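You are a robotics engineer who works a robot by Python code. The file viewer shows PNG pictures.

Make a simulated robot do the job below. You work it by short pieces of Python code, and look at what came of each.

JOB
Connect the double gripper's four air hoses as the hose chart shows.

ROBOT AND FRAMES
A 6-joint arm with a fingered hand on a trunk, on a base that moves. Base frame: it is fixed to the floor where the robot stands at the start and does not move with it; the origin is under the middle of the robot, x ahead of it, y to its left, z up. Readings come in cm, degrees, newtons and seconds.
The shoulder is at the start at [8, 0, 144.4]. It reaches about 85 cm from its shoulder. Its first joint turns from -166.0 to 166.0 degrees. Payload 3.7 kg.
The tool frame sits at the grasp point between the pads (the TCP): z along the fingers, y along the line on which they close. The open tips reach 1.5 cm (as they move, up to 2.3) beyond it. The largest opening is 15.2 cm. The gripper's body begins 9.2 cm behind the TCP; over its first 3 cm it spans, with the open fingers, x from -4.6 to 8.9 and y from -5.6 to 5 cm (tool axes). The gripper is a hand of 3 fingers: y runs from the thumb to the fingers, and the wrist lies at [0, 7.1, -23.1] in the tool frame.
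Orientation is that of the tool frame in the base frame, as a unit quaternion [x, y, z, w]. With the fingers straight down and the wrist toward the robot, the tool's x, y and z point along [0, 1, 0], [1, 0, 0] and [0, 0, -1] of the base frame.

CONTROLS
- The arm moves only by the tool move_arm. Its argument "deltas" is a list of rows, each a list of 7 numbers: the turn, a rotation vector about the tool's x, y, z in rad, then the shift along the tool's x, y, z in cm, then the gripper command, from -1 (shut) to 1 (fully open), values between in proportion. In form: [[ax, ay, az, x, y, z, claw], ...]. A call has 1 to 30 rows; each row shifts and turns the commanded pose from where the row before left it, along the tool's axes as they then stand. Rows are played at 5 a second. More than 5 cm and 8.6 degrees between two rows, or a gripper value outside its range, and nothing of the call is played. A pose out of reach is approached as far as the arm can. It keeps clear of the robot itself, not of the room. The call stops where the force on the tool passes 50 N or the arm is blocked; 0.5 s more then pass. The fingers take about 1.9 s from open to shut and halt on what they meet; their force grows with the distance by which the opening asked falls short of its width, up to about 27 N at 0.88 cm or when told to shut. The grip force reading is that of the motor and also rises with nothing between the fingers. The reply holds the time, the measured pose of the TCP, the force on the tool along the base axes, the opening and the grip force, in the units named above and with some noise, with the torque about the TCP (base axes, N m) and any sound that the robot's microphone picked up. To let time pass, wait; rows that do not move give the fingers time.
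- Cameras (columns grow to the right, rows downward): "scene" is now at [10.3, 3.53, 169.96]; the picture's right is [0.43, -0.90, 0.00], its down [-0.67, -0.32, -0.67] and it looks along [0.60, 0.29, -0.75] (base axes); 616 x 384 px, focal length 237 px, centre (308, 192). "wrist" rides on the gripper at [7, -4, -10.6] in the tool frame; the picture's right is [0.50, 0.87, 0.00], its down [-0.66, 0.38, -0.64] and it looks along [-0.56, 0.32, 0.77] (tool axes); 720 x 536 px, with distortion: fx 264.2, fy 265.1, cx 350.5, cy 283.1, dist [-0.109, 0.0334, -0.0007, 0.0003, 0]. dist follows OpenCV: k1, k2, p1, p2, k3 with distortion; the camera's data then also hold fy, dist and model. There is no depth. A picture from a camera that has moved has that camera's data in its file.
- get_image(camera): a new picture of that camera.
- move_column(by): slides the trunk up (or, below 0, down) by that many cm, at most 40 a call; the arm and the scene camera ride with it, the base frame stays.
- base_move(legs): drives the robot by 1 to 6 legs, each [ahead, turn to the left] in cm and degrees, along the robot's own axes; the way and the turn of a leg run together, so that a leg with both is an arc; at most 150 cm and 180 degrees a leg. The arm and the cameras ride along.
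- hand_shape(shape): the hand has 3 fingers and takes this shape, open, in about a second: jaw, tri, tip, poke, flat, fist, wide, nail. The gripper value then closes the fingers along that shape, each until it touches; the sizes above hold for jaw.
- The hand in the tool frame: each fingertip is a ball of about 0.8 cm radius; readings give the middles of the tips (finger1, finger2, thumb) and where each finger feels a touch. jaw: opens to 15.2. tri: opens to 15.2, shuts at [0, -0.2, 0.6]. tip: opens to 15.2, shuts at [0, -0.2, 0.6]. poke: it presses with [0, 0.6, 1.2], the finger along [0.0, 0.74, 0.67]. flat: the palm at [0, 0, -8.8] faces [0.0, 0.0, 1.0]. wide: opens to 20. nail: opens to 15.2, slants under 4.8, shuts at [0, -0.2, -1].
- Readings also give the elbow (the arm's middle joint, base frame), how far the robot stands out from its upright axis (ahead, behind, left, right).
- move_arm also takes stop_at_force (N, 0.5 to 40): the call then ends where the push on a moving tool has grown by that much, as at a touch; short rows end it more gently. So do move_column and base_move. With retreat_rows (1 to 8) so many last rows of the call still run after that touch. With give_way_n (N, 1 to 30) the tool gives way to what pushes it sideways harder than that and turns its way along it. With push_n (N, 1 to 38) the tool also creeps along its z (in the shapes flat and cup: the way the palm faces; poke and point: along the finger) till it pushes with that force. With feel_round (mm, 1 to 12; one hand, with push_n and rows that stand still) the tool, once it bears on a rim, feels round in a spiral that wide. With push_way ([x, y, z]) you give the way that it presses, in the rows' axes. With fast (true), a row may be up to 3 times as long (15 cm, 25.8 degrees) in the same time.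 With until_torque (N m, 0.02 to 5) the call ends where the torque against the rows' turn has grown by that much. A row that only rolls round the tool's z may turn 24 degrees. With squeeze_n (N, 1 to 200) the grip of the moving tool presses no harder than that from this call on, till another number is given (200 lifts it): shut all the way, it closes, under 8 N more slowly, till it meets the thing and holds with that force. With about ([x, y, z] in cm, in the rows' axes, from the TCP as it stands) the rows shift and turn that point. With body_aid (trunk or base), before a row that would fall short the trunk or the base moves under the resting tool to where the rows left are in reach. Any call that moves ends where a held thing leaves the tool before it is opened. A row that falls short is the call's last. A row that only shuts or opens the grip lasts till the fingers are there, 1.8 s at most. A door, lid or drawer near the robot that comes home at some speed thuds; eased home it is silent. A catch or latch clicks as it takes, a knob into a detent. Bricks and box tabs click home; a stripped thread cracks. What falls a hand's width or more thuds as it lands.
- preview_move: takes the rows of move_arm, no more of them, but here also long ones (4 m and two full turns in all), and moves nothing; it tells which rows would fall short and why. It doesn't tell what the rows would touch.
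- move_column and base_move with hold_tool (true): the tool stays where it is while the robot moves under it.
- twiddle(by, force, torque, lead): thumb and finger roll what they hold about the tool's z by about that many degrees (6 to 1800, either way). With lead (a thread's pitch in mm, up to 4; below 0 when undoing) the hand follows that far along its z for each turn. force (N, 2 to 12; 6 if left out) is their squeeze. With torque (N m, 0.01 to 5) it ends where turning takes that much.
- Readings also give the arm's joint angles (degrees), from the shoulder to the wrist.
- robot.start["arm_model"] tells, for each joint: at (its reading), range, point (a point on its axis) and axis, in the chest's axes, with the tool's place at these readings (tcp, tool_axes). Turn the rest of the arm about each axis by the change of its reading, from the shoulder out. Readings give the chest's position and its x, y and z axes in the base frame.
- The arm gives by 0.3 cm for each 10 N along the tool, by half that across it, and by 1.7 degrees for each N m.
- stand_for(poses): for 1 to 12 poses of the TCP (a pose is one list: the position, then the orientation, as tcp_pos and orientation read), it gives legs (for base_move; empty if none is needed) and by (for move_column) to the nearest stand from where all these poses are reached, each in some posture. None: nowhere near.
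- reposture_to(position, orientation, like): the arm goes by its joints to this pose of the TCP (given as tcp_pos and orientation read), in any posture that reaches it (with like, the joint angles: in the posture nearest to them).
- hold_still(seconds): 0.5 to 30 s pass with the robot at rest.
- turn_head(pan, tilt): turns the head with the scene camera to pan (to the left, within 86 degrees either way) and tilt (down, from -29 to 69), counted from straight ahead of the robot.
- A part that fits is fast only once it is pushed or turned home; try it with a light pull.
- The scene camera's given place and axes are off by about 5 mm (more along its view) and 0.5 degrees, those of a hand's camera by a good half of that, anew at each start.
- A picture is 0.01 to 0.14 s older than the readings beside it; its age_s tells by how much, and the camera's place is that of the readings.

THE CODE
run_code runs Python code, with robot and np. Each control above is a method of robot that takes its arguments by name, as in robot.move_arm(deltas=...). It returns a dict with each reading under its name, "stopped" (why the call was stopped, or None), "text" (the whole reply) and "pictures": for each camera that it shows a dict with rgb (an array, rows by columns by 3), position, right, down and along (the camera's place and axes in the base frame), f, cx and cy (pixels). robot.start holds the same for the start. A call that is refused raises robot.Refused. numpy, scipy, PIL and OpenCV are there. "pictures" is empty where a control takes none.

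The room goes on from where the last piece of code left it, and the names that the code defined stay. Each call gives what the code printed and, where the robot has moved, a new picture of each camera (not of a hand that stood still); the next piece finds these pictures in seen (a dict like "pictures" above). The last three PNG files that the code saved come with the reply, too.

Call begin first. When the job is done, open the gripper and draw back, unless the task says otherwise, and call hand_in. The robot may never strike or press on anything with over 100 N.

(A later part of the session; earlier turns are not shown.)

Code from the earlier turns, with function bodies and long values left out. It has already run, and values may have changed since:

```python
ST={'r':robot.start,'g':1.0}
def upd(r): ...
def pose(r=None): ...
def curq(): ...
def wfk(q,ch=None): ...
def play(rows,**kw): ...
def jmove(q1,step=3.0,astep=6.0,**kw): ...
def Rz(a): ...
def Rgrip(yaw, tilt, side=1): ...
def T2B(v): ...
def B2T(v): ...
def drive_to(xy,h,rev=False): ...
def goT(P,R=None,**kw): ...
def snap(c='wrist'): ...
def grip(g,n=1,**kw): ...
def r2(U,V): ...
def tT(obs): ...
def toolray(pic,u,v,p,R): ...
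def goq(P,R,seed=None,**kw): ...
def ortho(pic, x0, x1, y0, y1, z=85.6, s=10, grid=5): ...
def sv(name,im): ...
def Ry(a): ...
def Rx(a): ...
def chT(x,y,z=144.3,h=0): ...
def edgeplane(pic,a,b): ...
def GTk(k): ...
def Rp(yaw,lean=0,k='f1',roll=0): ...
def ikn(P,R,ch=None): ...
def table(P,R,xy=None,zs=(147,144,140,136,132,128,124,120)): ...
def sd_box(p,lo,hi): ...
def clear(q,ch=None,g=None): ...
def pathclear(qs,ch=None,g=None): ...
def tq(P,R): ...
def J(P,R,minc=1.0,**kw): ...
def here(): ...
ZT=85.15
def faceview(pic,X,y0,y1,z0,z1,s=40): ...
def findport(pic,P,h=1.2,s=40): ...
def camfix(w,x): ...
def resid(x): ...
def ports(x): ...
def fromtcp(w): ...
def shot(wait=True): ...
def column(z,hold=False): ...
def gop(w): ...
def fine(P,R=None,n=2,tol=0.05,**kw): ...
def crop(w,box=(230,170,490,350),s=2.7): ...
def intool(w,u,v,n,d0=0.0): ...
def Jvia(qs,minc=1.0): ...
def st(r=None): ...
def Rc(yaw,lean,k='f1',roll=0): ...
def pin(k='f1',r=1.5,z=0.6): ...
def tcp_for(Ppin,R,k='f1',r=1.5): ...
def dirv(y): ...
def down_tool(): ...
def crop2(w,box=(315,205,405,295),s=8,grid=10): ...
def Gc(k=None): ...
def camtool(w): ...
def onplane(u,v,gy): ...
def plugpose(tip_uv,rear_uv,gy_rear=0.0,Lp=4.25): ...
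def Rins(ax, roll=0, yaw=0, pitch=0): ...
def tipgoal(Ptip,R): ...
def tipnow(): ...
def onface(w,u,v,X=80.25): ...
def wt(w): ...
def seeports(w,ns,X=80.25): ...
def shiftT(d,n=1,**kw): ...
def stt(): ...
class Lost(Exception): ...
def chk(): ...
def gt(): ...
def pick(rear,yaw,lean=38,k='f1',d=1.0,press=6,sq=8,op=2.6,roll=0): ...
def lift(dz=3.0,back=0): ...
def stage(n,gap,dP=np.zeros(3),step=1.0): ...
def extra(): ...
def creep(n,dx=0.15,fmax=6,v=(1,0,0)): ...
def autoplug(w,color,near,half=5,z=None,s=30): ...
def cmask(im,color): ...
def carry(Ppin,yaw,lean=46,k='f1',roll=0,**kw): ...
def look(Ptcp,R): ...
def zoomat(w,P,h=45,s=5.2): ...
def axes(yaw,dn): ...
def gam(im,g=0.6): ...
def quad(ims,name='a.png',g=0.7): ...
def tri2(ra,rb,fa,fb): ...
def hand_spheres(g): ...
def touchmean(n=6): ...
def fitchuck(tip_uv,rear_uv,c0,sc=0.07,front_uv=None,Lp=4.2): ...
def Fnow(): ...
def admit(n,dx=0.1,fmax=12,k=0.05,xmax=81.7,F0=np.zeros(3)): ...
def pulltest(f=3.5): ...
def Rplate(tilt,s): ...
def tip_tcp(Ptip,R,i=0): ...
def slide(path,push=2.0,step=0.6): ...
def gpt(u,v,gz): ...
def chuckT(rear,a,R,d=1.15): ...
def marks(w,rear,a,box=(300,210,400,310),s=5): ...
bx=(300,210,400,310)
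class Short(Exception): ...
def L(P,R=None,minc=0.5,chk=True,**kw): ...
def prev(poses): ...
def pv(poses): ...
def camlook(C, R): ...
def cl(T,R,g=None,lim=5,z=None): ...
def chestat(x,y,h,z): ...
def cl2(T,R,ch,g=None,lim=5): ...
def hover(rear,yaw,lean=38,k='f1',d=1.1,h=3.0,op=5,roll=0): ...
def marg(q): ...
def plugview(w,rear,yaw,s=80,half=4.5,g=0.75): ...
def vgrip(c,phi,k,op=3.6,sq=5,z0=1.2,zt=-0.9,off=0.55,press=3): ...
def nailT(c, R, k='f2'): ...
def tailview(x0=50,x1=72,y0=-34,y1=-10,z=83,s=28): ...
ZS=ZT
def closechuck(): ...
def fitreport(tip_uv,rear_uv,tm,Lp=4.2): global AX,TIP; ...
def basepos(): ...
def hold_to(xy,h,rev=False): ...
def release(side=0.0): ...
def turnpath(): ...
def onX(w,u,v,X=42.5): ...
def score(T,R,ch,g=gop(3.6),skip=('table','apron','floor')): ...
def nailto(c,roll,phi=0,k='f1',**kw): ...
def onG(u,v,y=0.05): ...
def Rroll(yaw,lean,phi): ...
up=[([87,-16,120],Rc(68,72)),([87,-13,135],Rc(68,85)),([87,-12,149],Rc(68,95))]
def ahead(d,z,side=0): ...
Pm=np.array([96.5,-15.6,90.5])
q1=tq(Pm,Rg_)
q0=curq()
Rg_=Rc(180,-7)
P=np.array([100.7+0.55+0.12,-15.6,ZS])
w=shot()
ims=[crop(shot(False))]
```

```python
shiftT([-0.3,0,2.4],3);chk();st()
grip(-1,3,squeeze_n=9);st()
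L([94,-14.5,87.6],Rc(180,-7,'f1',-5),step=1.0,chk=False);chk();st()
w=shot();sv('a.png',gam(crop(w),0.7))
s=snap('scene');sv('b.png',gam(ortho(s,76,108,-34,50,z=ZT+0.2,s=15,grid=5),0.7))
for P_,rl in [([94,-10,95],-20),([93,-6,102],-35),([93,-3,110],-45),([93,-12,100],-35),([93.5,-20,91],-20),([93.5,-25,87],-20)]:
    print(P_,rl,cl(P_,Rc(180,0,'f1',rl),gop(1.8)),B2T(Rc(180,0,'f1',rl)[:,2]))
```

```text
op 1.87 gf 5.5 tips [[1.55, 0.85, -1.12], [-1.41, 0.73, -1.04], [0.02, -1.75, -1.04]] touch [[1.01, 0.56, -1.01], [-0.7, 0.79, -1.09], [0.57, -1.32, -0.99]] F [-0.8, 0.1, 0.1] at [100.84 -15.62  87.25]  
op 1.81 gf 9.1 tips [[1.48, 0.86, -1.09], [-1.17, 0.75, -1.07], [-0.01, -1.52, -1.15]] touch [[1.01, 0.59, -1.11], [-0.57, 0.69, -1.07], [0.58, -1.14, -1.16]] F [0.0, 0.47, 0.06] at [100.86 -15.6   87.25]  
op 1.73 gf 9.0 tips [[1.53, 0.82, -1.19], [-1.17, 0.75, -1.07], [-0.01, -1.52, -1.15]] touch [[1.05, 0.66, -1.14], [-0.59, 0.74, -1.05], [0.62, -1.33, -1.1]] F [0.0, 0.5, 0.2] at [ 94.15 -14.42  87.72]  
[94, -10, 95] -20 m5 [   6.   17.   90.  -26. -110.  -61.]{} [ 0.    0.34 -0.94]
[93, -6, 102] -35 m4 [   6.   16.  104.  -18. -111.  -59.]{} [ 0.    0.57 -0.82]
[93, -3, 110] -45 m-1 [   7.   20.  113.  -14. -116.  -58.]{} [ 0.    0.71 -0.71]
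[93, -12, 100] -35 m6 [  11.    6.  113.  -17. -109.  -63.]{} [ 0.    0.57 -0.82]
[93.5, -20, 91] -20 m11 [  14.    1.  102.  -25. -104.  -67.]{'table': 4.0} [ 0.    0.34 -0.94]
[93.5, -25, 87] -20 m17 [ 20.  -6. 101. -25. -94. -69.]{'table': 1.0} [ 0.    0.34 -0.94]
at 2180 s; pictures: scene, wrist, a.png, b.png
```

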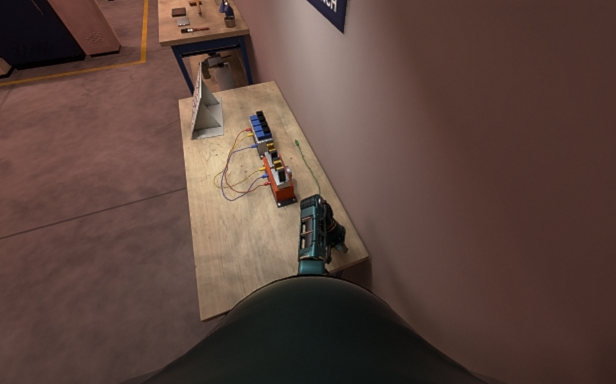

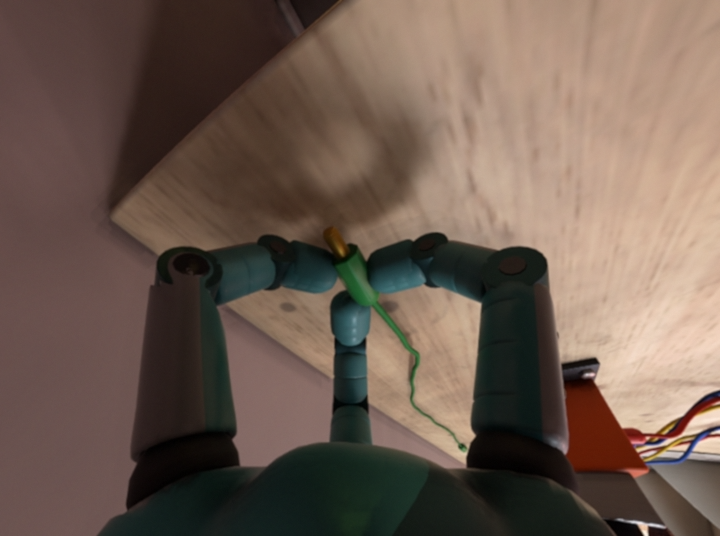

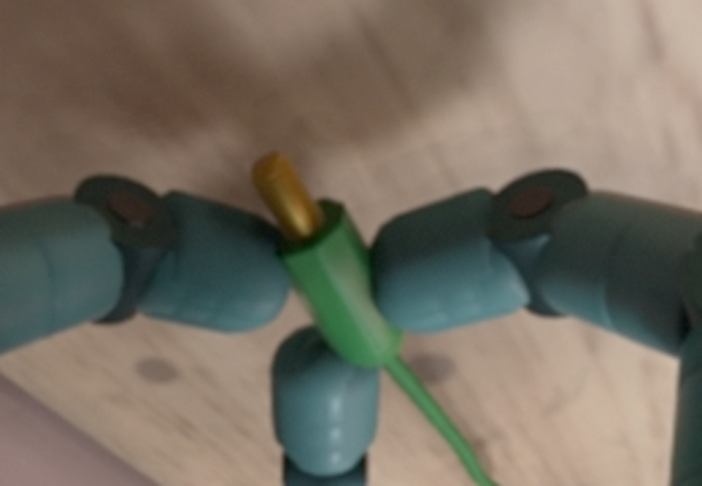

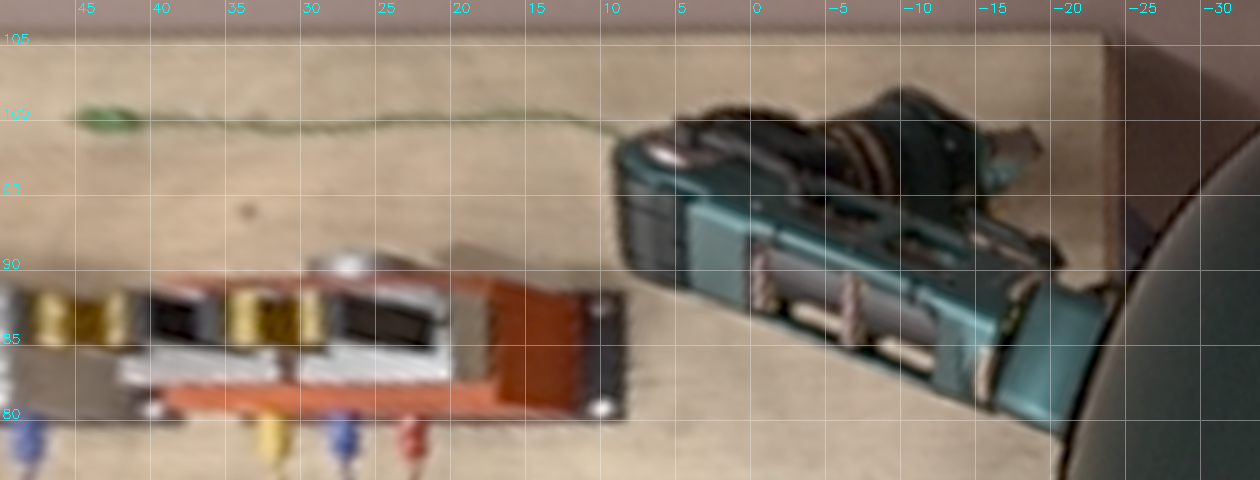

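```python
r=upd(robot.base_move(legs=[[-8,0]],hold_tool=True));print(r['stopped'],basepos(),here());chk()
column(141,hold=True);chk();st()
seq=[([93.6,-24.5,87.9],-5),([93.6,-26.2,86.6],-20),([93.6,-26.6,85.0],-35),([93.6,-26.8,83.4],-45),([93.6,-26.7,82.3],-52),([93.6,-26.5,81.0],-61),([93.6,-26.4,78.0],-72)]
for c,rl in seq:
    Rr=Rc(180,0,'f1',rl);T=nailT(c,Rr,'f1')
    print(rl,cl(T,Rr,gop(2)),'|',cl2(T,Rr,chestat(64.5,-69,70,133),gop(3)))
```

```text
None (array([ 67.45, -61.89]), 70.0) [ 94.08 -14.13  87.67]
op 1.76 gf 8.7 tips [[1.53, 0.82, -1.19], [-1.17, 0.75, -1.07], [-0.01, -1.52, -1.15]] touch [[0.99, 0.59, -1.08], [-0.66, 0.71, -1.04], [0.62, -1.28, -0.9]] F [-0.3, -0.7, 0.1] at [ 94.07 -14.17  87.72]  
-5 m2 [  10.   17.   82.  -35. -113.  -70.]{'table': 0.5, 'apron': 4.9} | m-5 [   9.   32.   75.  -37. -120.  -74.]{'table': 0.5, 'apron': 4.7}
-20 m14 [  17.    6.   96.  -25. -101.  -69.]{'table': 0.0} | m2 [  15.   21.   93.  -27. -113.  -72.]{'table': -0.1, 'apron': 4.9}
-35 m21 [ 25.  -2.  99. -14. -84. -69.]{'table': 0.1, 'apron': 4.6} | m16 [ 20.  11. 100. -15. -99. -69.]{'table': -0.3, 'apron': 4.5}
-45 m17 [ 31.  -6.  96.  -5. -70. -72.]{'table': 0.2, 'apron': 4.2} | m28 [ 25.   6. 100.  -7. -87. -68.]{'table': -0.1, 'apron': 4.0}
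-52 m15 [ 35.  -7.  92.   2. -60. -77.]{'table': 0.2, 'apron': 3.8} | m26 [ 28.   3.  98.  -1. -77. -69.]{'table': -0.1, 'apron': 3.7}
-61 m15 [ 40.  -8.  84.  14. -48. -86.]{'table': 0.0, 'apron': 3.6} | m23 [ 31.  -0.  94.   7. -64. -72.]{'table': -0.2, 'apron': 3.4}
-72 m18 [  46.   -4.   64.   43.  -33. -115.]{'table': 1.1, 'apron': 3.6} | m22 [ 35.  -1.  80.  23. -45. -85.]{'table': 0.9, 'apron': 3.5}
at 2185 s; pictures: scene, wrist
```

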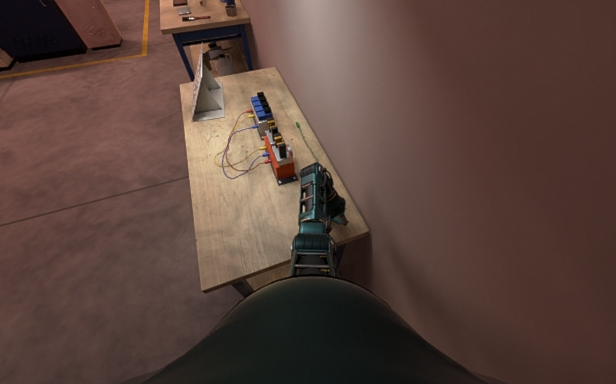

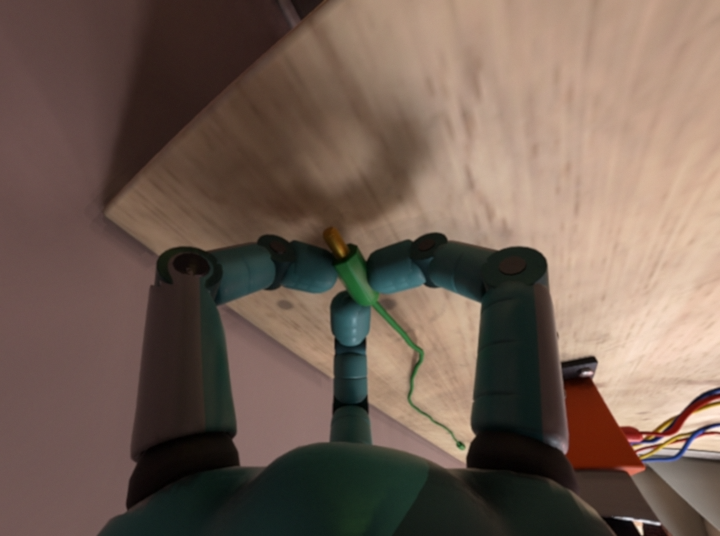

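```python
seq[0]=([93.6,-24.5,88.2],-12)
for c,rl in seq[:5]: nailto(c,rl,180)
w=shot();sv('a.png',gam(w['rgb'],0.7))
s=snap('scene');sv('b.png',gam(ortho(s,76,108,-34,50,z=ZT+0.2,s=15,grid=5),0.7))
```

```text
op 1.78 gf 9.0 tips [[1.53, 0.82, -1.19], [-1.17, 0.75, -1.07], [-0.01, -1.52, -1.15]] touch [[1.01, 0.63, -1.1], [-0.54, 0.63, -0.96], [0.52, -1.32, -1.09]] F [0.1, -0.5, -0.2] at [ 94.05 -24.32  87.16]  
op 1.78 gf 8.9 tips [[1.53, 0.82, -1.19], [-1.17, 0.75, -1.07], [-0.01, -1.52, -1.15]] touch [[1.03, 0.61, -1.12], [-0.58, 0.7, -1.01], [0.55, -1.27, -1.07]] F [-0.6, 0.0, -0.9] at [ 94.02 -25.93  85.6 ]  
op 1.75 gf 8.9 tips [[1.53, 0.82, -1.19], [-1.17, 0.75, -1.07], [-0.01, -1.52, -1.15]] touch [[1.02, 0.66, -1.17], [-0.54, 0.69, -0.94], [0.47, -1.29, -1.19]] F [-0.6, 0.5, 0.1] at [ 94.04 -25.87  84.16]  
op 1.75 gf 9.3 tips [[1.53, 0.82, -1.19], [-1.17, 0.75, -1.07], [-0.01, -1.52, -1.15]] touch [[1.06, 0.64, -1.14], [-0.57, 0.66, -0.99], [0.48, -1.36, -1.06]] F [-0.4, -0.5, 0.0] at [ 94.03 -26.28  82.75]  
op 1.75 gf 9.0 tips [[1.53, 0.82, -1.19], [-1.17, 0.75, -1.07], [-0.01, -1.52, -1.15]] touch [[1.04, 0.61, -1.06], [-0.59, 0.68, -1.08], [0.6, -1.28, -1.0]] F [0.5, -0.1, 0.6] at [ 93.83 -25.76  81.64]
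at 2196 s; pictures: scene, wrist, a.png, b.png
```

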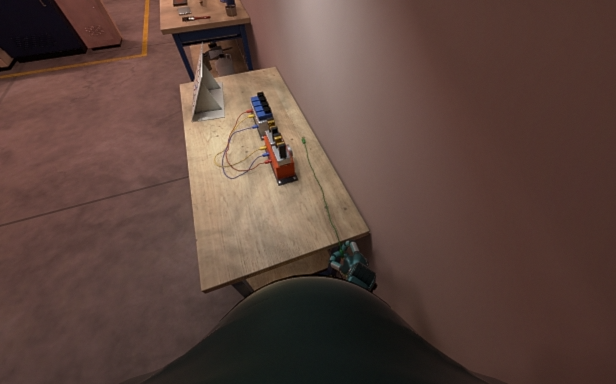

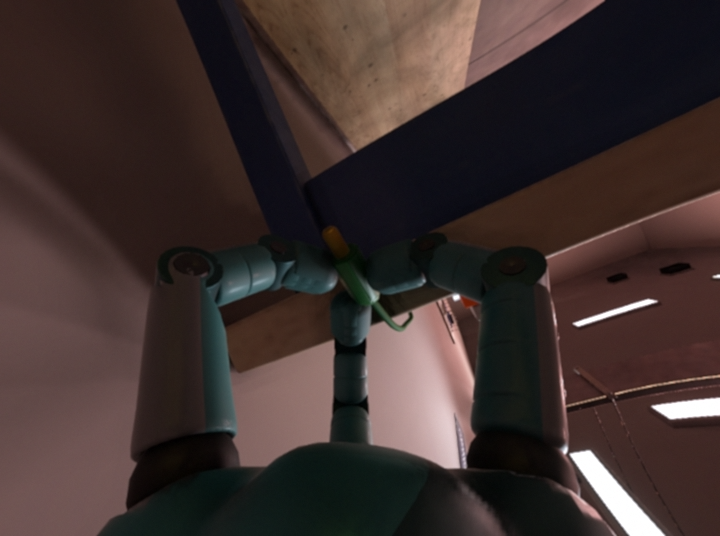

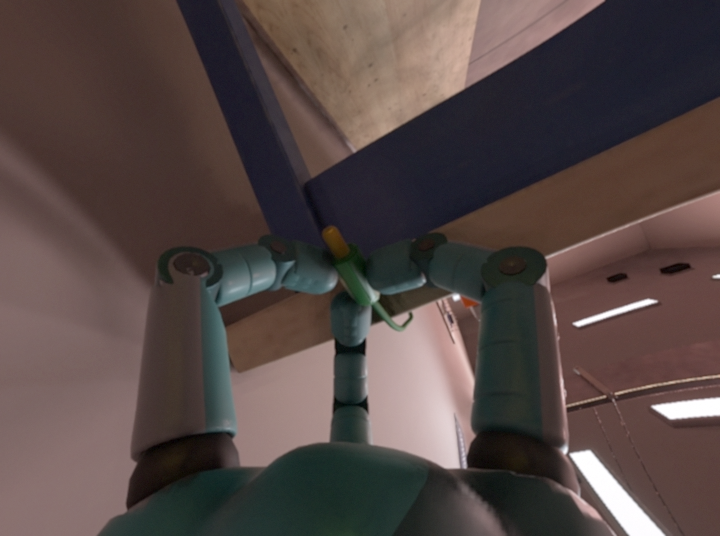

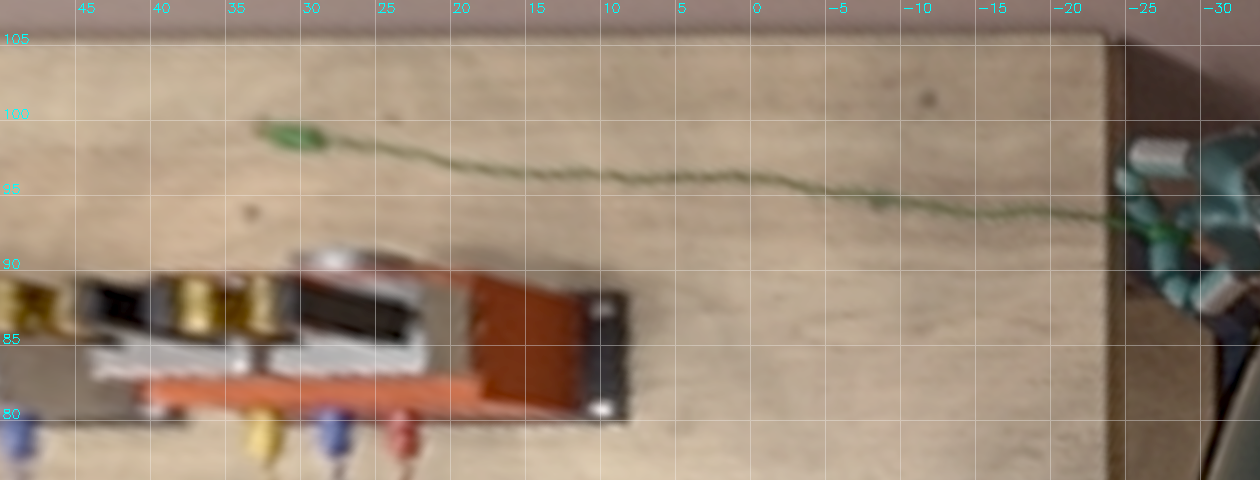

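```python
nailto([93.6,-26.6,80.8],-62,180,step=0.5)
nailto([93.6,-26.5,78.2],-74,180,step=0.4)
upd(robot.hold_still(seconds=1))
ims=[crop(shot())]
for o in (2.15,2.6,3.2):
    grip(gop(o),3);st();ims.append(crop(shot()));print(extra())
quad(ims,'a.png',0.55)
s=snap('scene');sv('b.png',gam(ortho(s,76,108,-34,50,z=ZT+0.2,s=15,grid=5),0.7))
```

```text
op 1.79 gf 8.8 tips [[1.53, 0.82, -1.19], [-1.17, 0.75, -1.07], [-0.01, -1.52, -1.15]] touch [[0.99, 0.57, -1.1], [-0.59, 0.63, -1.03], [0.45, -1.32, -1.06]] F [-0.3, -0.7, -0.7] at [ 94.08 -25.85  80.22]  
op 1.76 gf 8.6 tips [[1.53, 0.82, -1.19], [-1.17, 0.75, -1.07], [-0.01, -1.52, -1.15]] touch [[1.02, 0.64, -1.11], [-0.65, 0.78, -0.99], [0.61, -1.22, -0.99]] F [0.3, -0.6, 0.1] at [ 94.   -25.4   77.97]  
op 2.07 gf 0.0 tips [[1.77, 1.0, -1.2], [-1.31, 0.78, -1.15], [0.01, -1.81, -1.13]] touch [[1.14, 0.51, -1.07], [-0.57, 0.79, -0.97], None] F [-0.29, -0.26, -0.27] at [ 93.96 -25.4   77.96]  
[]
op 2.62 gf 0.0 tips [[1.77, 1.02, -0.97], [-1.82, 1.01, -1.04], [0.01, -2.08, -1.01]] touch None F [0.05, 0.07, 0.14] at [ 93.96 -25.4   77.96]  
[]
op 3.2 gf 0.1 tips [[2.12, 1.29, -0.98], [-2.16, 1.3, -0.96], [0.0, -2.44, -0.96]] touch None F [-0.11, 0.04, -0.32] at [ 93.96 -25.4   77.96]  
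[]
at 2205 s; pictures: scene, wrist, a.png, b.png
```

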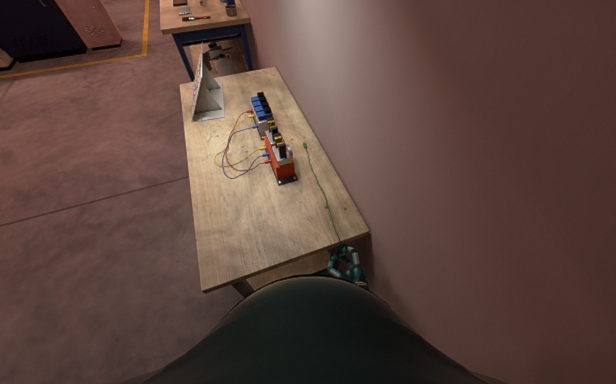

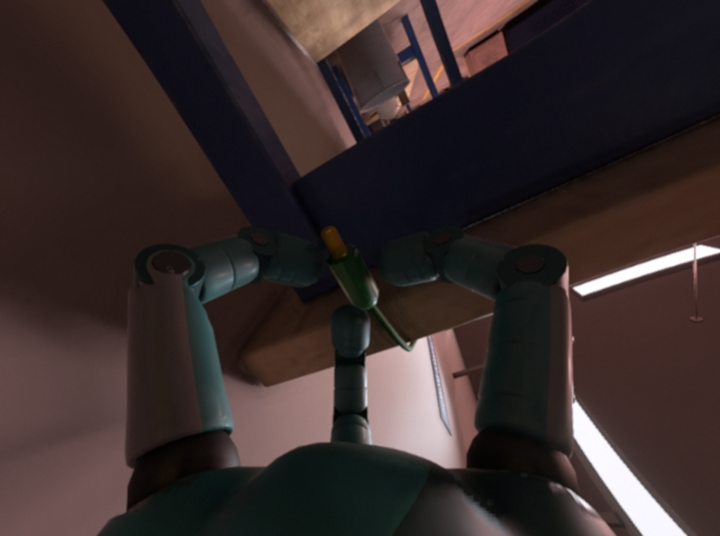

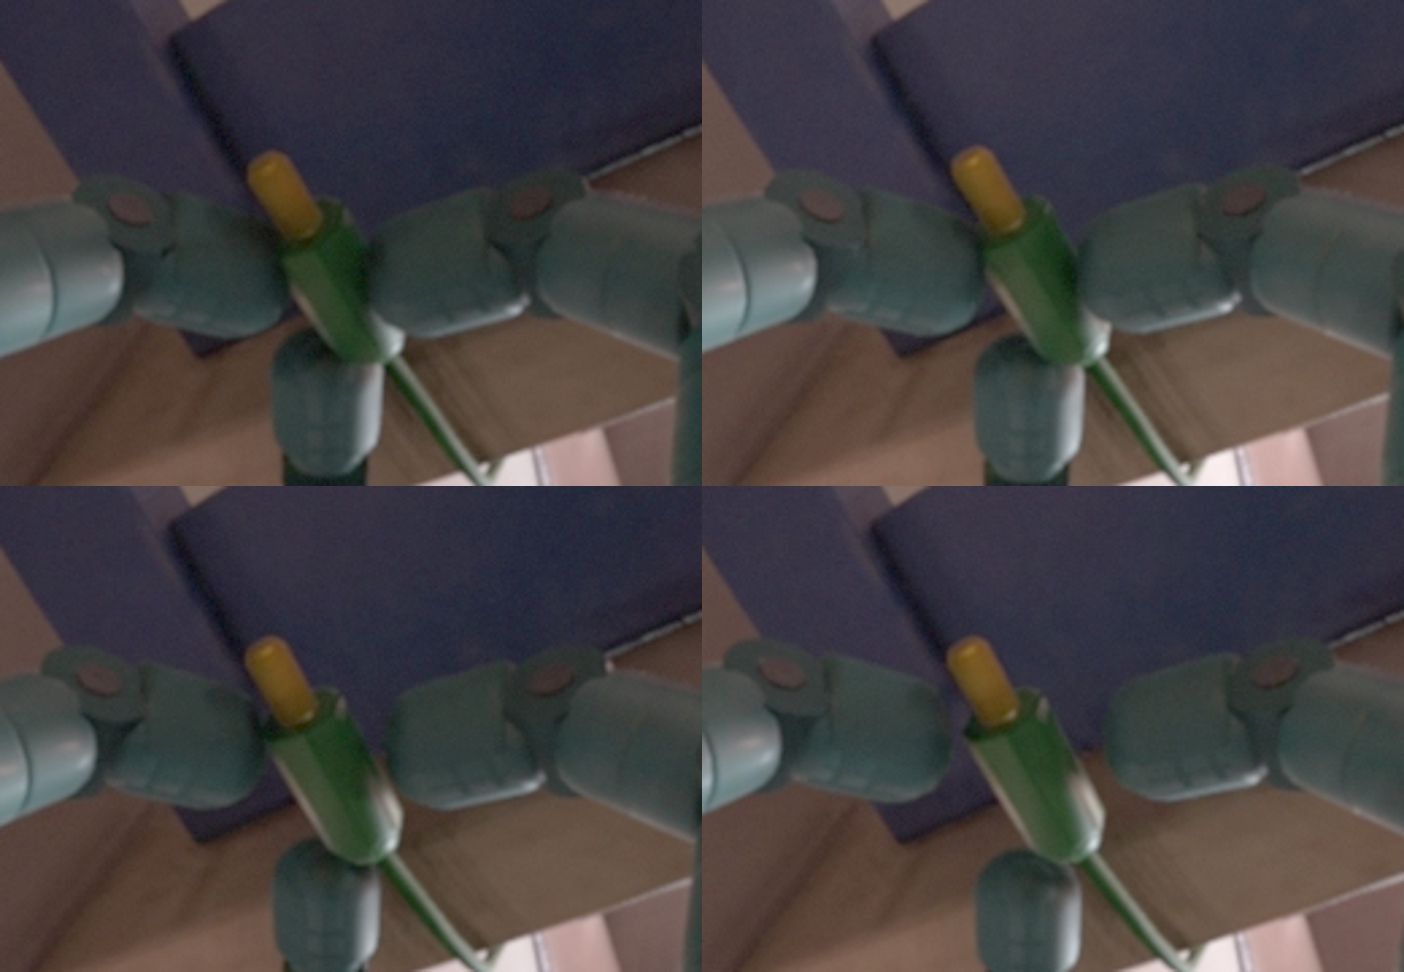

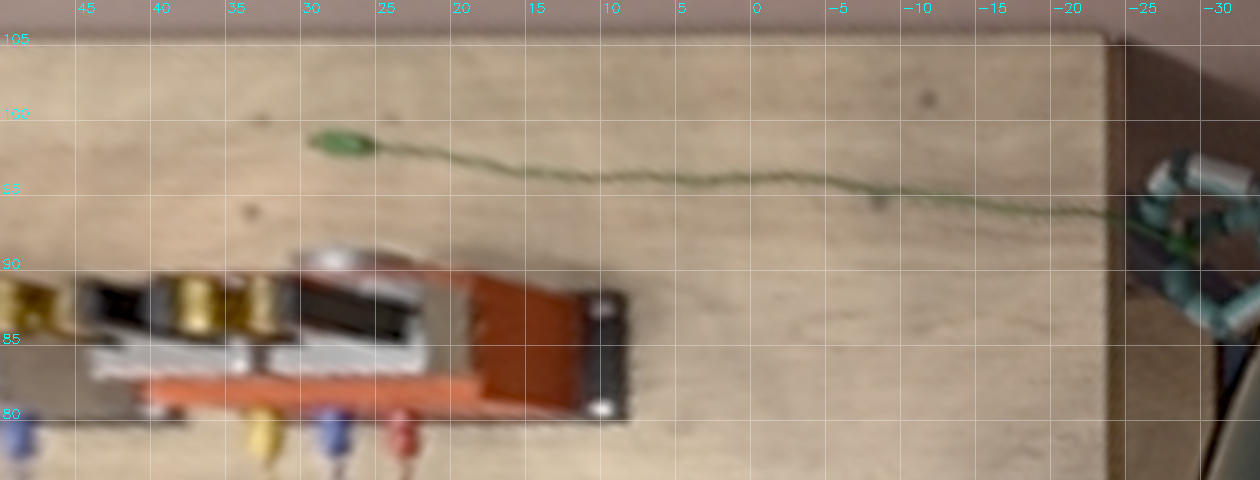

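```python
p,R=pose();z=B2T(R[:,2]);P=here()
L(P-4.5*z,R,chk=False,step=0.8)
r=upd(robot.base_move(legs=[[-8,0]]));print(r['stopped'],basepos(),here())
L([88,-35,92],Rc(200,0,'f1',-45),step=2.5);print(curq())
upd(robot.hand_shape(shape='jaw'));ST['g']=1;grip(gop(2.9),3,squeeze_n=7);st()
column(135,hold=True)
est=np.array([93.6,-26.0,79.6]);n=dirv(-90);Rk=Rc(-92,-14)
Pm=est+6*n+[-1,0,9];q1=tq(Pm,Rk);q0=curq();print(q0,q1,min(marg(q0+(q1-q0)*s) for s in np.linspace(0,1,30)),np.array([B2T(wfk(q0+(q1-q0)*s)[0]) for s in np.linspace(0,1,7)]).round(0).tolist())
J(Pm,Rk,minc=2)
VA=look(est+4.5*n+[0,0,4.5],Rk);VB=look(est+2.8*n+[0,0,-0.6],Rk)
a,_=axes(-90,75)
sv('a.png',np.hstack([zoomat(VA,est+1.8*a),zoomat(VB,est+1.8*a)]))
```

```text
None (array([ 64.58, -70.16]), 69.89999999999999) [ 91.14 -37.6   79.39]
[ 34.8  -5.5 116.2   3.  -90.2 -96. ]
op 2.83 gf 0.0 tips [[1.89, 1.09, 0.56], [-1.85, 1.15, 0.58], [-0.01, -2.34, 0.61]] touch None F [0.15, 0.09, 0.07] at [ 88.04 -34.78  92.06]  
[  35.2   -2.   125.8    3.6 -103.2  -96.1] [  21.      0.2   117.2    -7.23  -69.62 -155.09] 11.799999999999997 [[88.0, -35.0, 92.0], [88.0, -34.0, 91.0], [89.0, -34.0, 91.0], [89.0, -34.0, 90.0], [90.0, -33.0, 89.0], [91.0, -33.0, 89.0], [93.0, -32.0, 89.0]]
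J clear {'wall': 3.7}
jmove err [ 0.   -0.06  0.07] [ 0.1  -0.2   0.2  -0.17 -0.08 -0.21]
at 2221 s; pictures: scene, wrist, a.png
```

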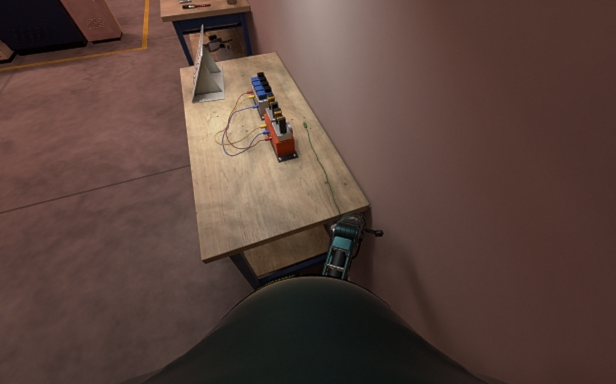

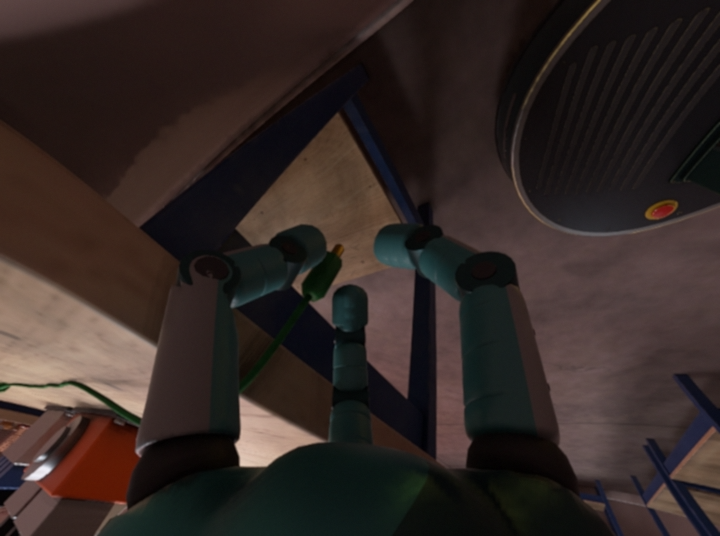

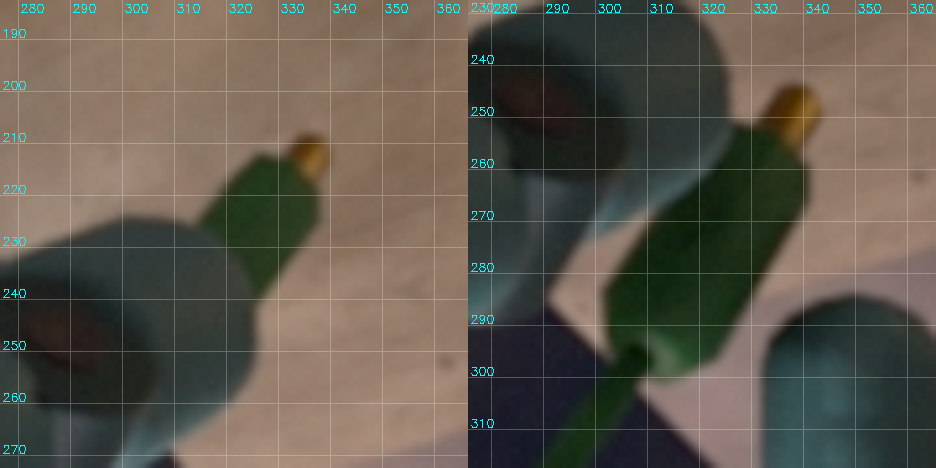

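```python
VA=look(est+3.0*n+[0,0,5.2],Rk)
sv('a.png',np.hstack([zoomat(VA,est+1.8*a),zoomat(VB,est+1.8*a)]))
```

```text
at 2223 s; pictures: scene, wrist, a.png
```

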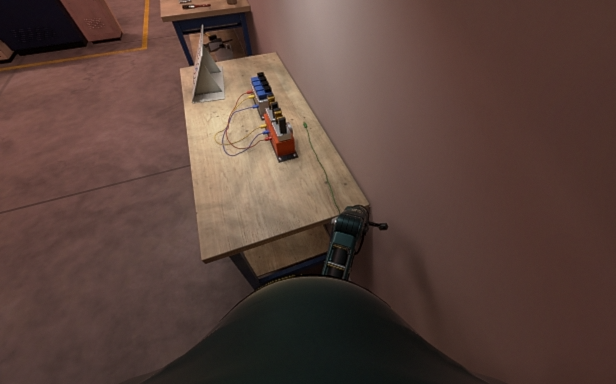

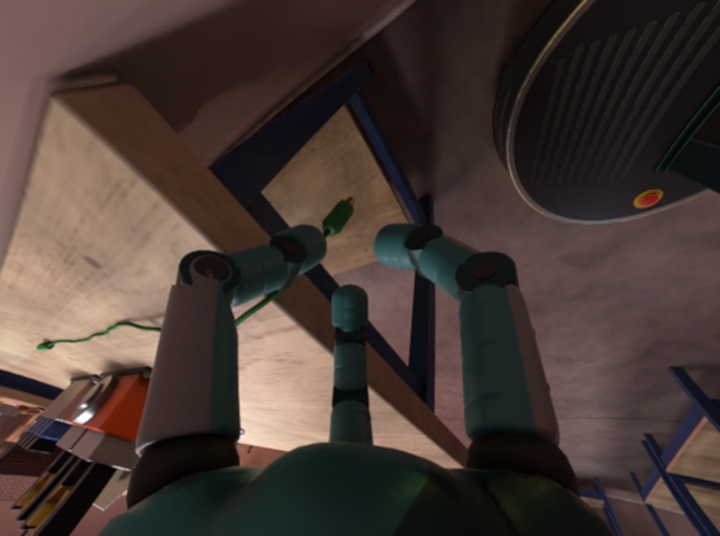

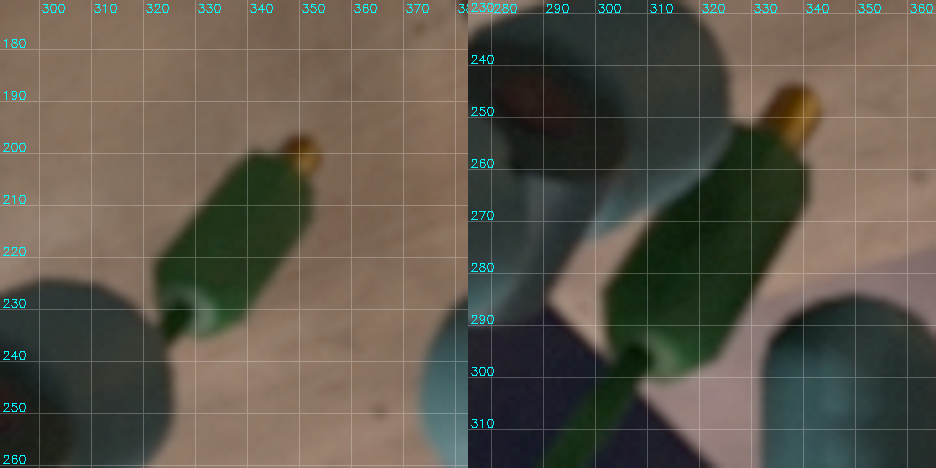

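```python
rear,yw,dn=tri2((328,230.5),(309,296),(351,199.5),(339.5,247))
a,_=axes(yw,dn)
Rk=Rc(-92,-12);T=chuckT(rear,a,Rk,1.3)+0.08*n;print(T,cl(T,Rk,gop(2.9)),np.degrees(np.arccos(B2T(Rk[:,2])@a)))
L(T+2.5*n+[0,0,0.6],Rk,chk=False,step=0.8)
L(T,Rk,chk=False,step=0.35,astep=1.5,stop_at_force=2.5);upd(robot.hold_still(seconds=0.5));print(here()-T)
if np.linalg.norm(here()-T)>0.1: shiftT((T-here())*0.7);upd(robot.hold_still(seconds=0.5));print(here()-T)
gt();w=shot();sv('a.png',marks(w,rear,a))
```

```text
[ 93.7  -26.25  79.65] [[0.5, 0.1], [-0.7, -0.2]] [ 93.53 -27.02  75.63] [[0.4, 0.1], [-0.5, -0.1]] len 4.09 yaw -102.9 down 78.8
[ 93.64 -26.69  78.91] m27 [  16.    7.   88.  -15.  -50. -145.]{'table': 0.3, 'wall': 2.6, 'apron': 4.0} 23.070176946008573
[ 0.15 -0.04  0.06]
[ 0.05 -0.04  0.12]
  G tips [[2.27, 0.15, -0.65], [-1.21, -2.03, -0.57], [-1.18, 2.02, -0.61]] touch [] op 2.87 gf 0.1 F [-0.17  0.11 -0.08] z 79.03
at 2228 s; pictures: scene, wrist, a.png
```

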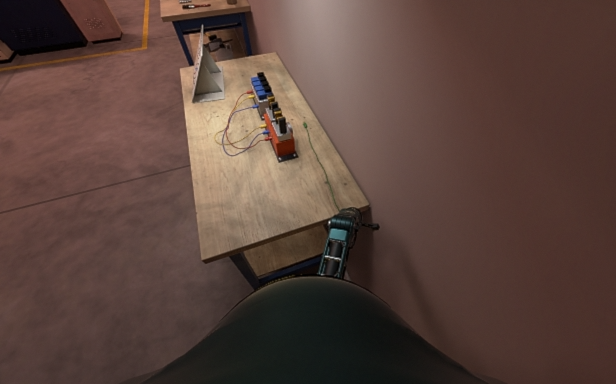

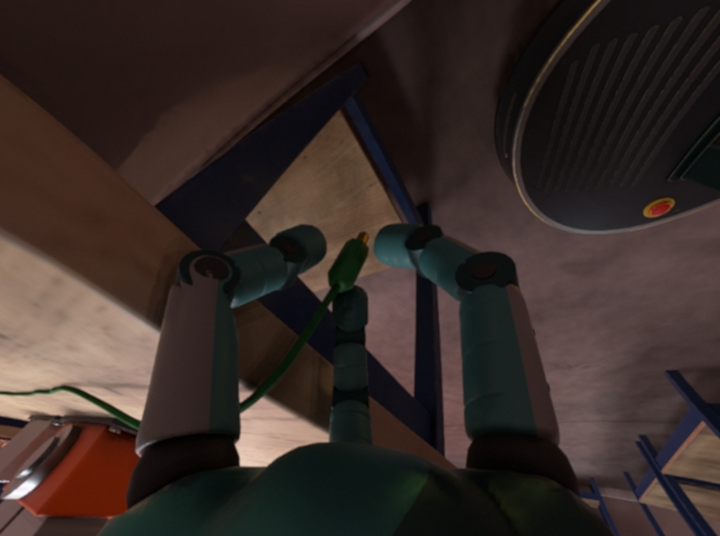

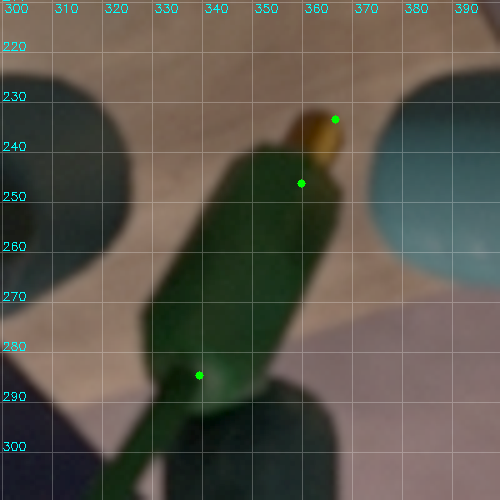

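```python
ims=closechuck()
grip(-1,5,squeeze_n=18);gt();ims.append(crop2(shot(),bx,5))
sv('a.png',np.hstack(ims));print(touchmean(2))
```

```text
G tips [[1.61, -0.05, -0.52], [-0.85, -1.52, -0.63], [-0.9, 1.55, -0.63]] touch [] op 1.95 gf 0.0 F [ 0.02 -0.2  -0.09] z 79.04
  G tips [[1.26, 0.01, -0.57], [-0.69, -1.27, -0.59], [-0.65, 1.1, -0.6]] touch [[0.69, -0.21, -0.82], [-0.34, -0.67, -0.57], [-0.49, 0.64, -0.47]] op 1.14 gf 5.7 F [0.13 0.13 0.14] z 79.03
  G tips [[1.18, 0.04, -0.5], [-0.69, -1.27, -0.59], [-0.57, 1.08, -0.44]] touch [[0.68, -0.15, -0.71], [-0.45, -0.63, -0.51], [-0.45, 0.5, -0.54]] op 1.19 gf 12.7 F [-0.16 -0.07  0.09] z 79.03
[[ 0.7  -0.18 -0.65]
 [-0.43 -0.7  -0.49]
 [-0.45  0.55 -0.52]]
at 2235 s; pictures: scene, wrist, a.png
```

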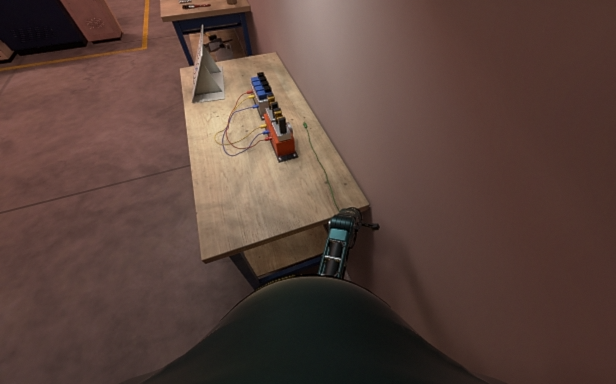

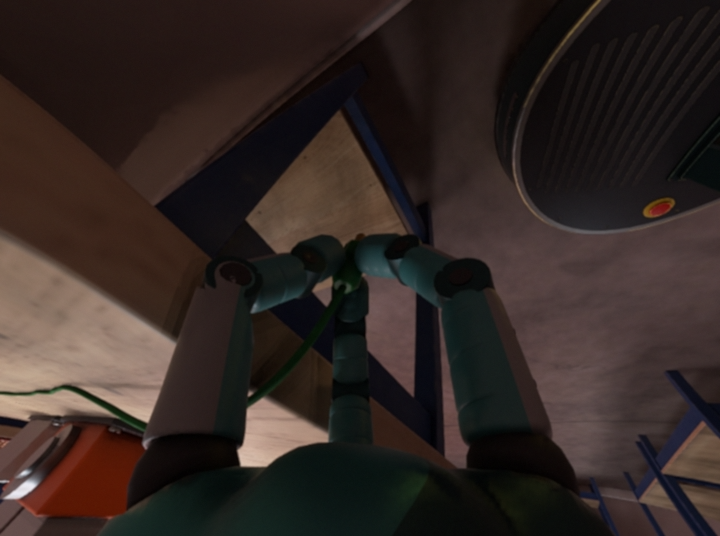

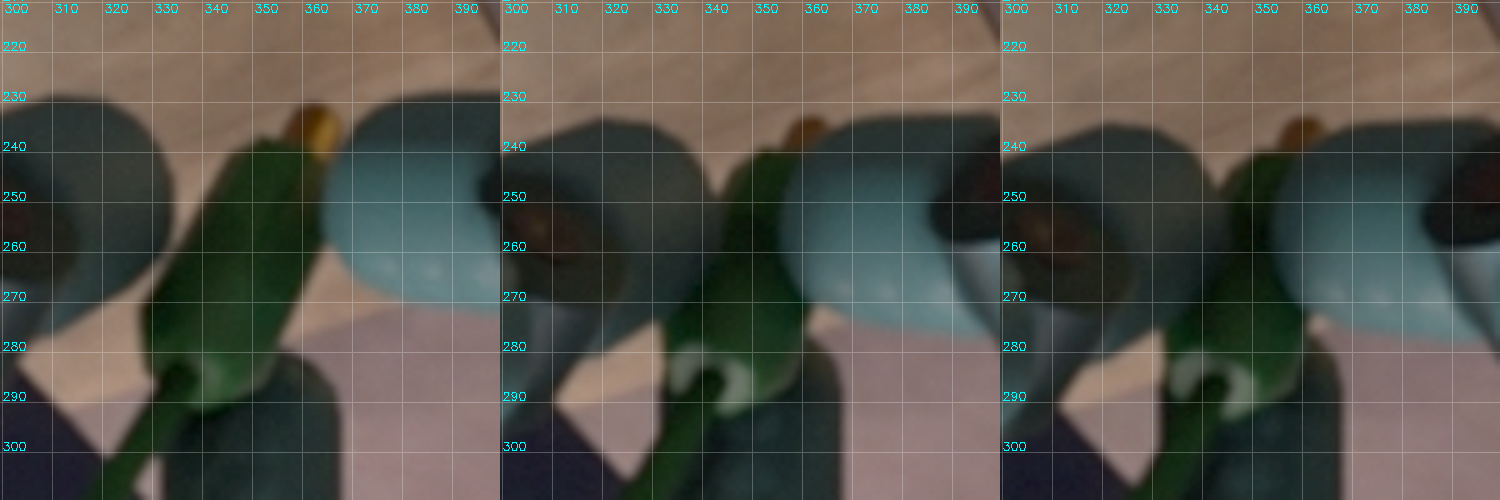

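```python
path=[([93,-27.5,84],Rc(-92,-18)),([91,-27,92],Rc(-100,-28)),([88,-23,99],Rc(-112,-45))]
for phi in (150,120,90,60,30,0): path.append(([86,-20,102+(150-phi)/50],Rroll(65,60,-phi)))
L(path[0][0],path[0][1],chk=False,step=0.8);chk()
column(146.5,hold=True);chk();gt()
print(pv(path[1:]+up))
for P_,R_ in path[1:]:
    L(P_,R_,step=1.5,astep=5);chk()
gt();ims=[crop2(shot(),bx,5)]
for P_,R_ in up:
    L(P_,R_,step=1.6,astep=4);chk()
gt();w=shot();ims.append(crop2(w,bx,5));sv('a.png',np.hstack(ims))
```

```text
G tips [[1.18, 0.04, -0.5], [-0.69, -1.27, -0.59], [-0.57, 1.08, -0.44]] touch [[0.7, -0.11, -0.67], [-0.41, -0.75, -0.45], [-0.38, 0.56, -0.44]] op 1.2 gf 12.4 F [ 0.39 -0.06 -0.1 ] z 83.86
OK
  G tips [[1.19, -0.0, -0.51], [-0.69, -1.27, -0.59], [-0.57, 1.08, -0.44]] touch [[0.6, -0.16, -0.62], [-0.36, -0.68, -0.54], [-0.47, 0.55, -0.52]] op 1.21 gf 17.4 F [ 0.3  -0.05 -0.1 ] z 105.08
off by [ 0.08 -0.29  0.24] 0.2
off by [-0.21  0.24 -0.13] 0.2
off by [ 0.34 -0.14 -0.03] 0.4
  G tips [[1.19, -0.0, -0.51], [-0.71, -1.21, -0.52], [-0.57, 1.08, -0.44]] touch [[0.67, -0.16, -0.61], [-0.43, -0.72, -0.53], [-0.43, 0.58, -0.37]] op 1.3 gf 17.9 F [-0.51 -0.63 -0.6 ] z 148.97
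at 2264 s; pictures: scene, wrist, a.png
```

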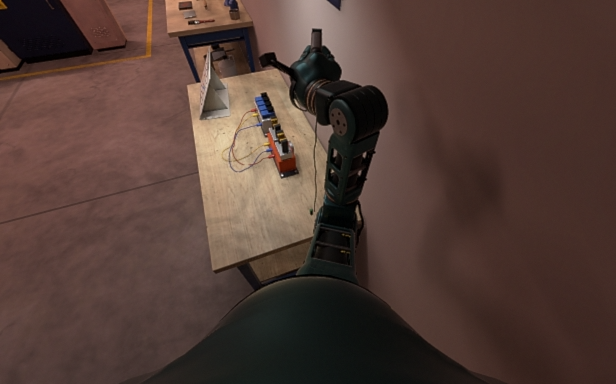

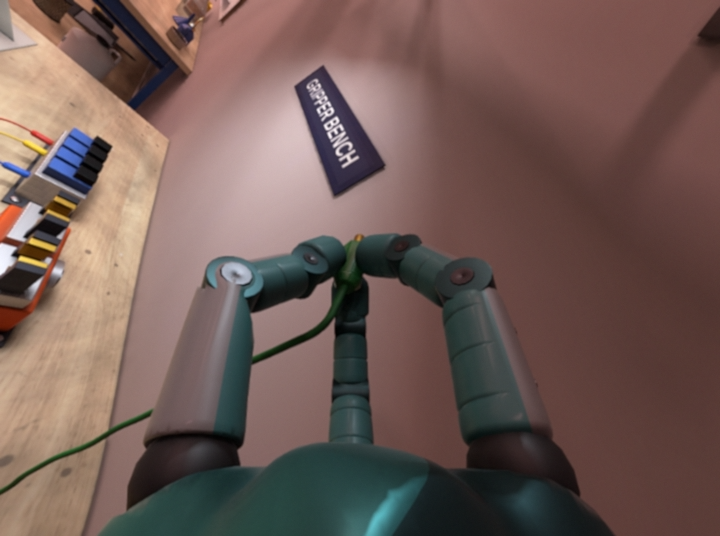

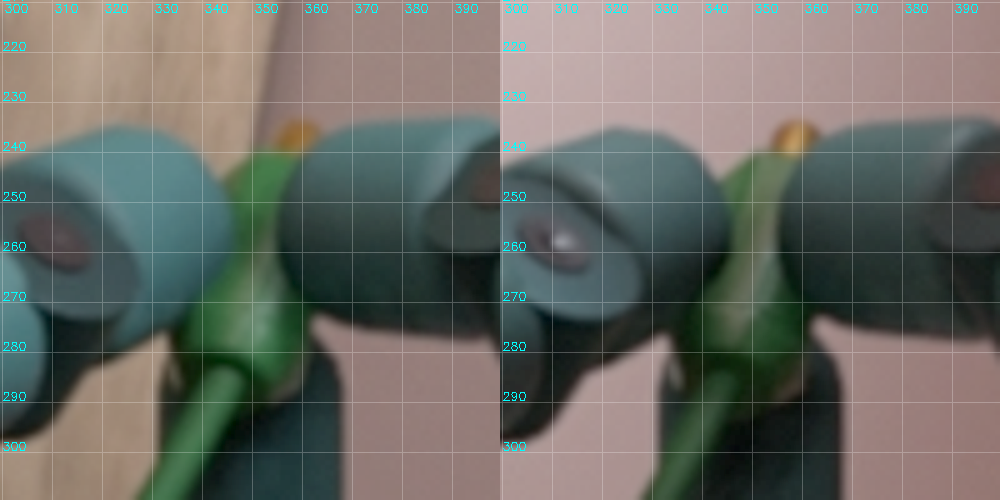

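```python
r=upd(robot.base_move(legs=[[0,91]]));print(r['stopped'],basepos(),here());chk();gt()
h=basepos()[1]
for P_,R_ in [(ahead(58,128,-3),Rc(h,85)),(ahead(55,104,-9),Rc(h,78))]: L(P_,R_,step=2.5,astep=4);chk()
r=upd(robot.base_move(legs=[[65,0]]));print(r['stopped'],basepos());chk()
drive_to(T2B([-19,24.5,0]),9.2);chk();gt();print(here(),basepos())
upd(robot.hold_still(seconds=3))
w=shot();sv('a.png',crop2(w,bx,5))
```

```text
None (array([ 64.81, -69.88]), 160.9) [  6.8  -48.01 148.98]
  G tips [[1.21, 0.04, -0.49], [-0.71, -1.21, -0.52], [-0.57, 1.08, -0.44]] touch [[0.68, -0.24, -0.55], [-0.44, -0.75, -0.51], [-0.47, 0.58, -0.49]] op 1.24 gf 18.3 F [ 0.46 -0.28 -1.7 ] z 148.98
None (array([  2.55, -48.08]), 160.8)
[[0, -54.26478937185203], [75.70638586532154, 0], [0, -106.53521062814796]] None [-22.13, 21.57, 9.5] [-18.4   24.83   0.  ]
  G tips [[1.13, -0.09, -0.46], [-0.71, -1.21, -0.52], [-0.57, 1.08, -0.44]] touch [[0.61, -0.09, -0.58], [-0.38, -0.67, -0.44], [-0.43, 0.44, -0.47]] op 1.31 gf 17.9 F [-0.12  0.53  0.3 ] z 104.03
[ 36.52  16.87 104.03] (array([-18.4 ,  24.83]), 0.3000000000000007)
at 2315 s; pictures: scene, wrist, a.png
```

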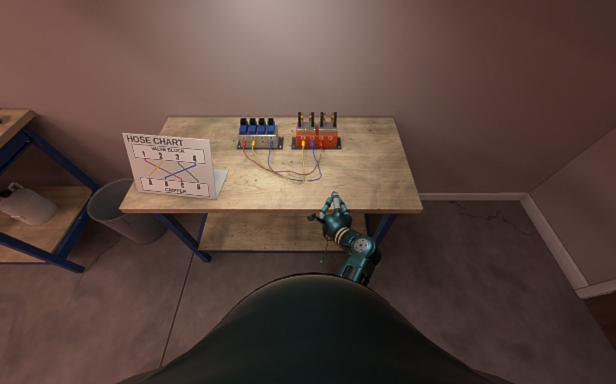

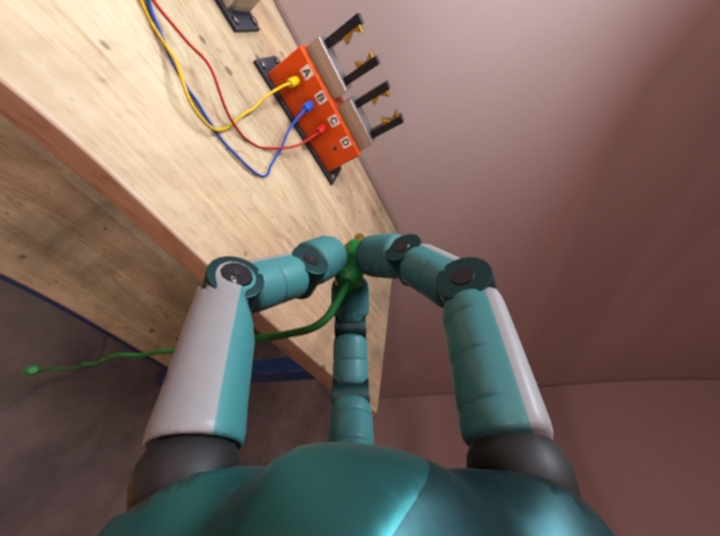

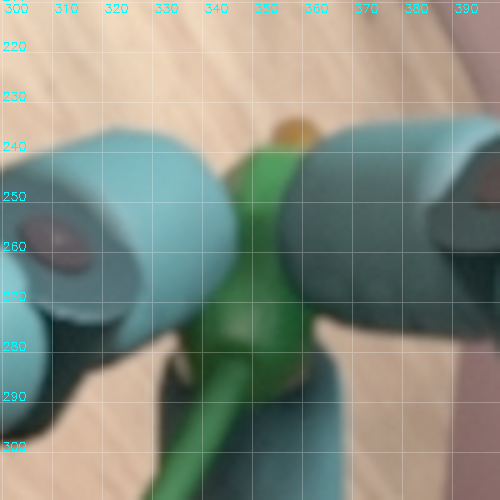

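```python
L([35,14.7,103],Rc(0,78),step=1.5);chk()
r=upd(robot.base_move(legs=[[36.2,0]]));print(r['stopped'],basepos(),here());chk();gt()
column(138,hold=True);chk()
grip(-1,4,squeeze_n=25);gt()
L([73,14.9,95],Rc(0,79),step=1.2);chk()
tm=touchmean(4);print(tm)
w=shot();sv('a.png',crop2(w,bx,7));print(seeports(w,['D']))
```

```text
off by [-0.3  -0.11 -0.03] 0.3
None (array([17.6 , 25.23]), 0.3000000000000007) [ 70.85  14.98 102.99]
  G tips [[1.31, -0.02, -0.49], [-0.71, -1.21, -0.52], [-0.57, 1.08, -0.44]] touch [[0.73, -0.15, -0.55], [-0.37, -0.72, -0.49], [-0.4, 0.41, -0.45]] op 1.25 gf 17.9 F [ 0.07 -0.21  0.5 ] z 102.99
  G tips [[1.17, 0.02, -0.54], [-0.65, -1.19, -0.48], [-0.56, 0.99, -0.51]] touch [[0.73, -0.12, -0.53], [-0.37, -0.68, -0.49], [-0.42, 0.53, -0.42]] op 1.25 gf 24.6 F [-0.3  -0.06 -0.44] z 103.08
[[ 0.67 -0.19 -0.49]
 [-0.4  -0.69 -0.5 ]
 [-0.4   0.45 -0.39]]
{'D': array([0.  , 0.12, 0.01])}
at 2334 s; pictures: scene, wrist, a.png
```

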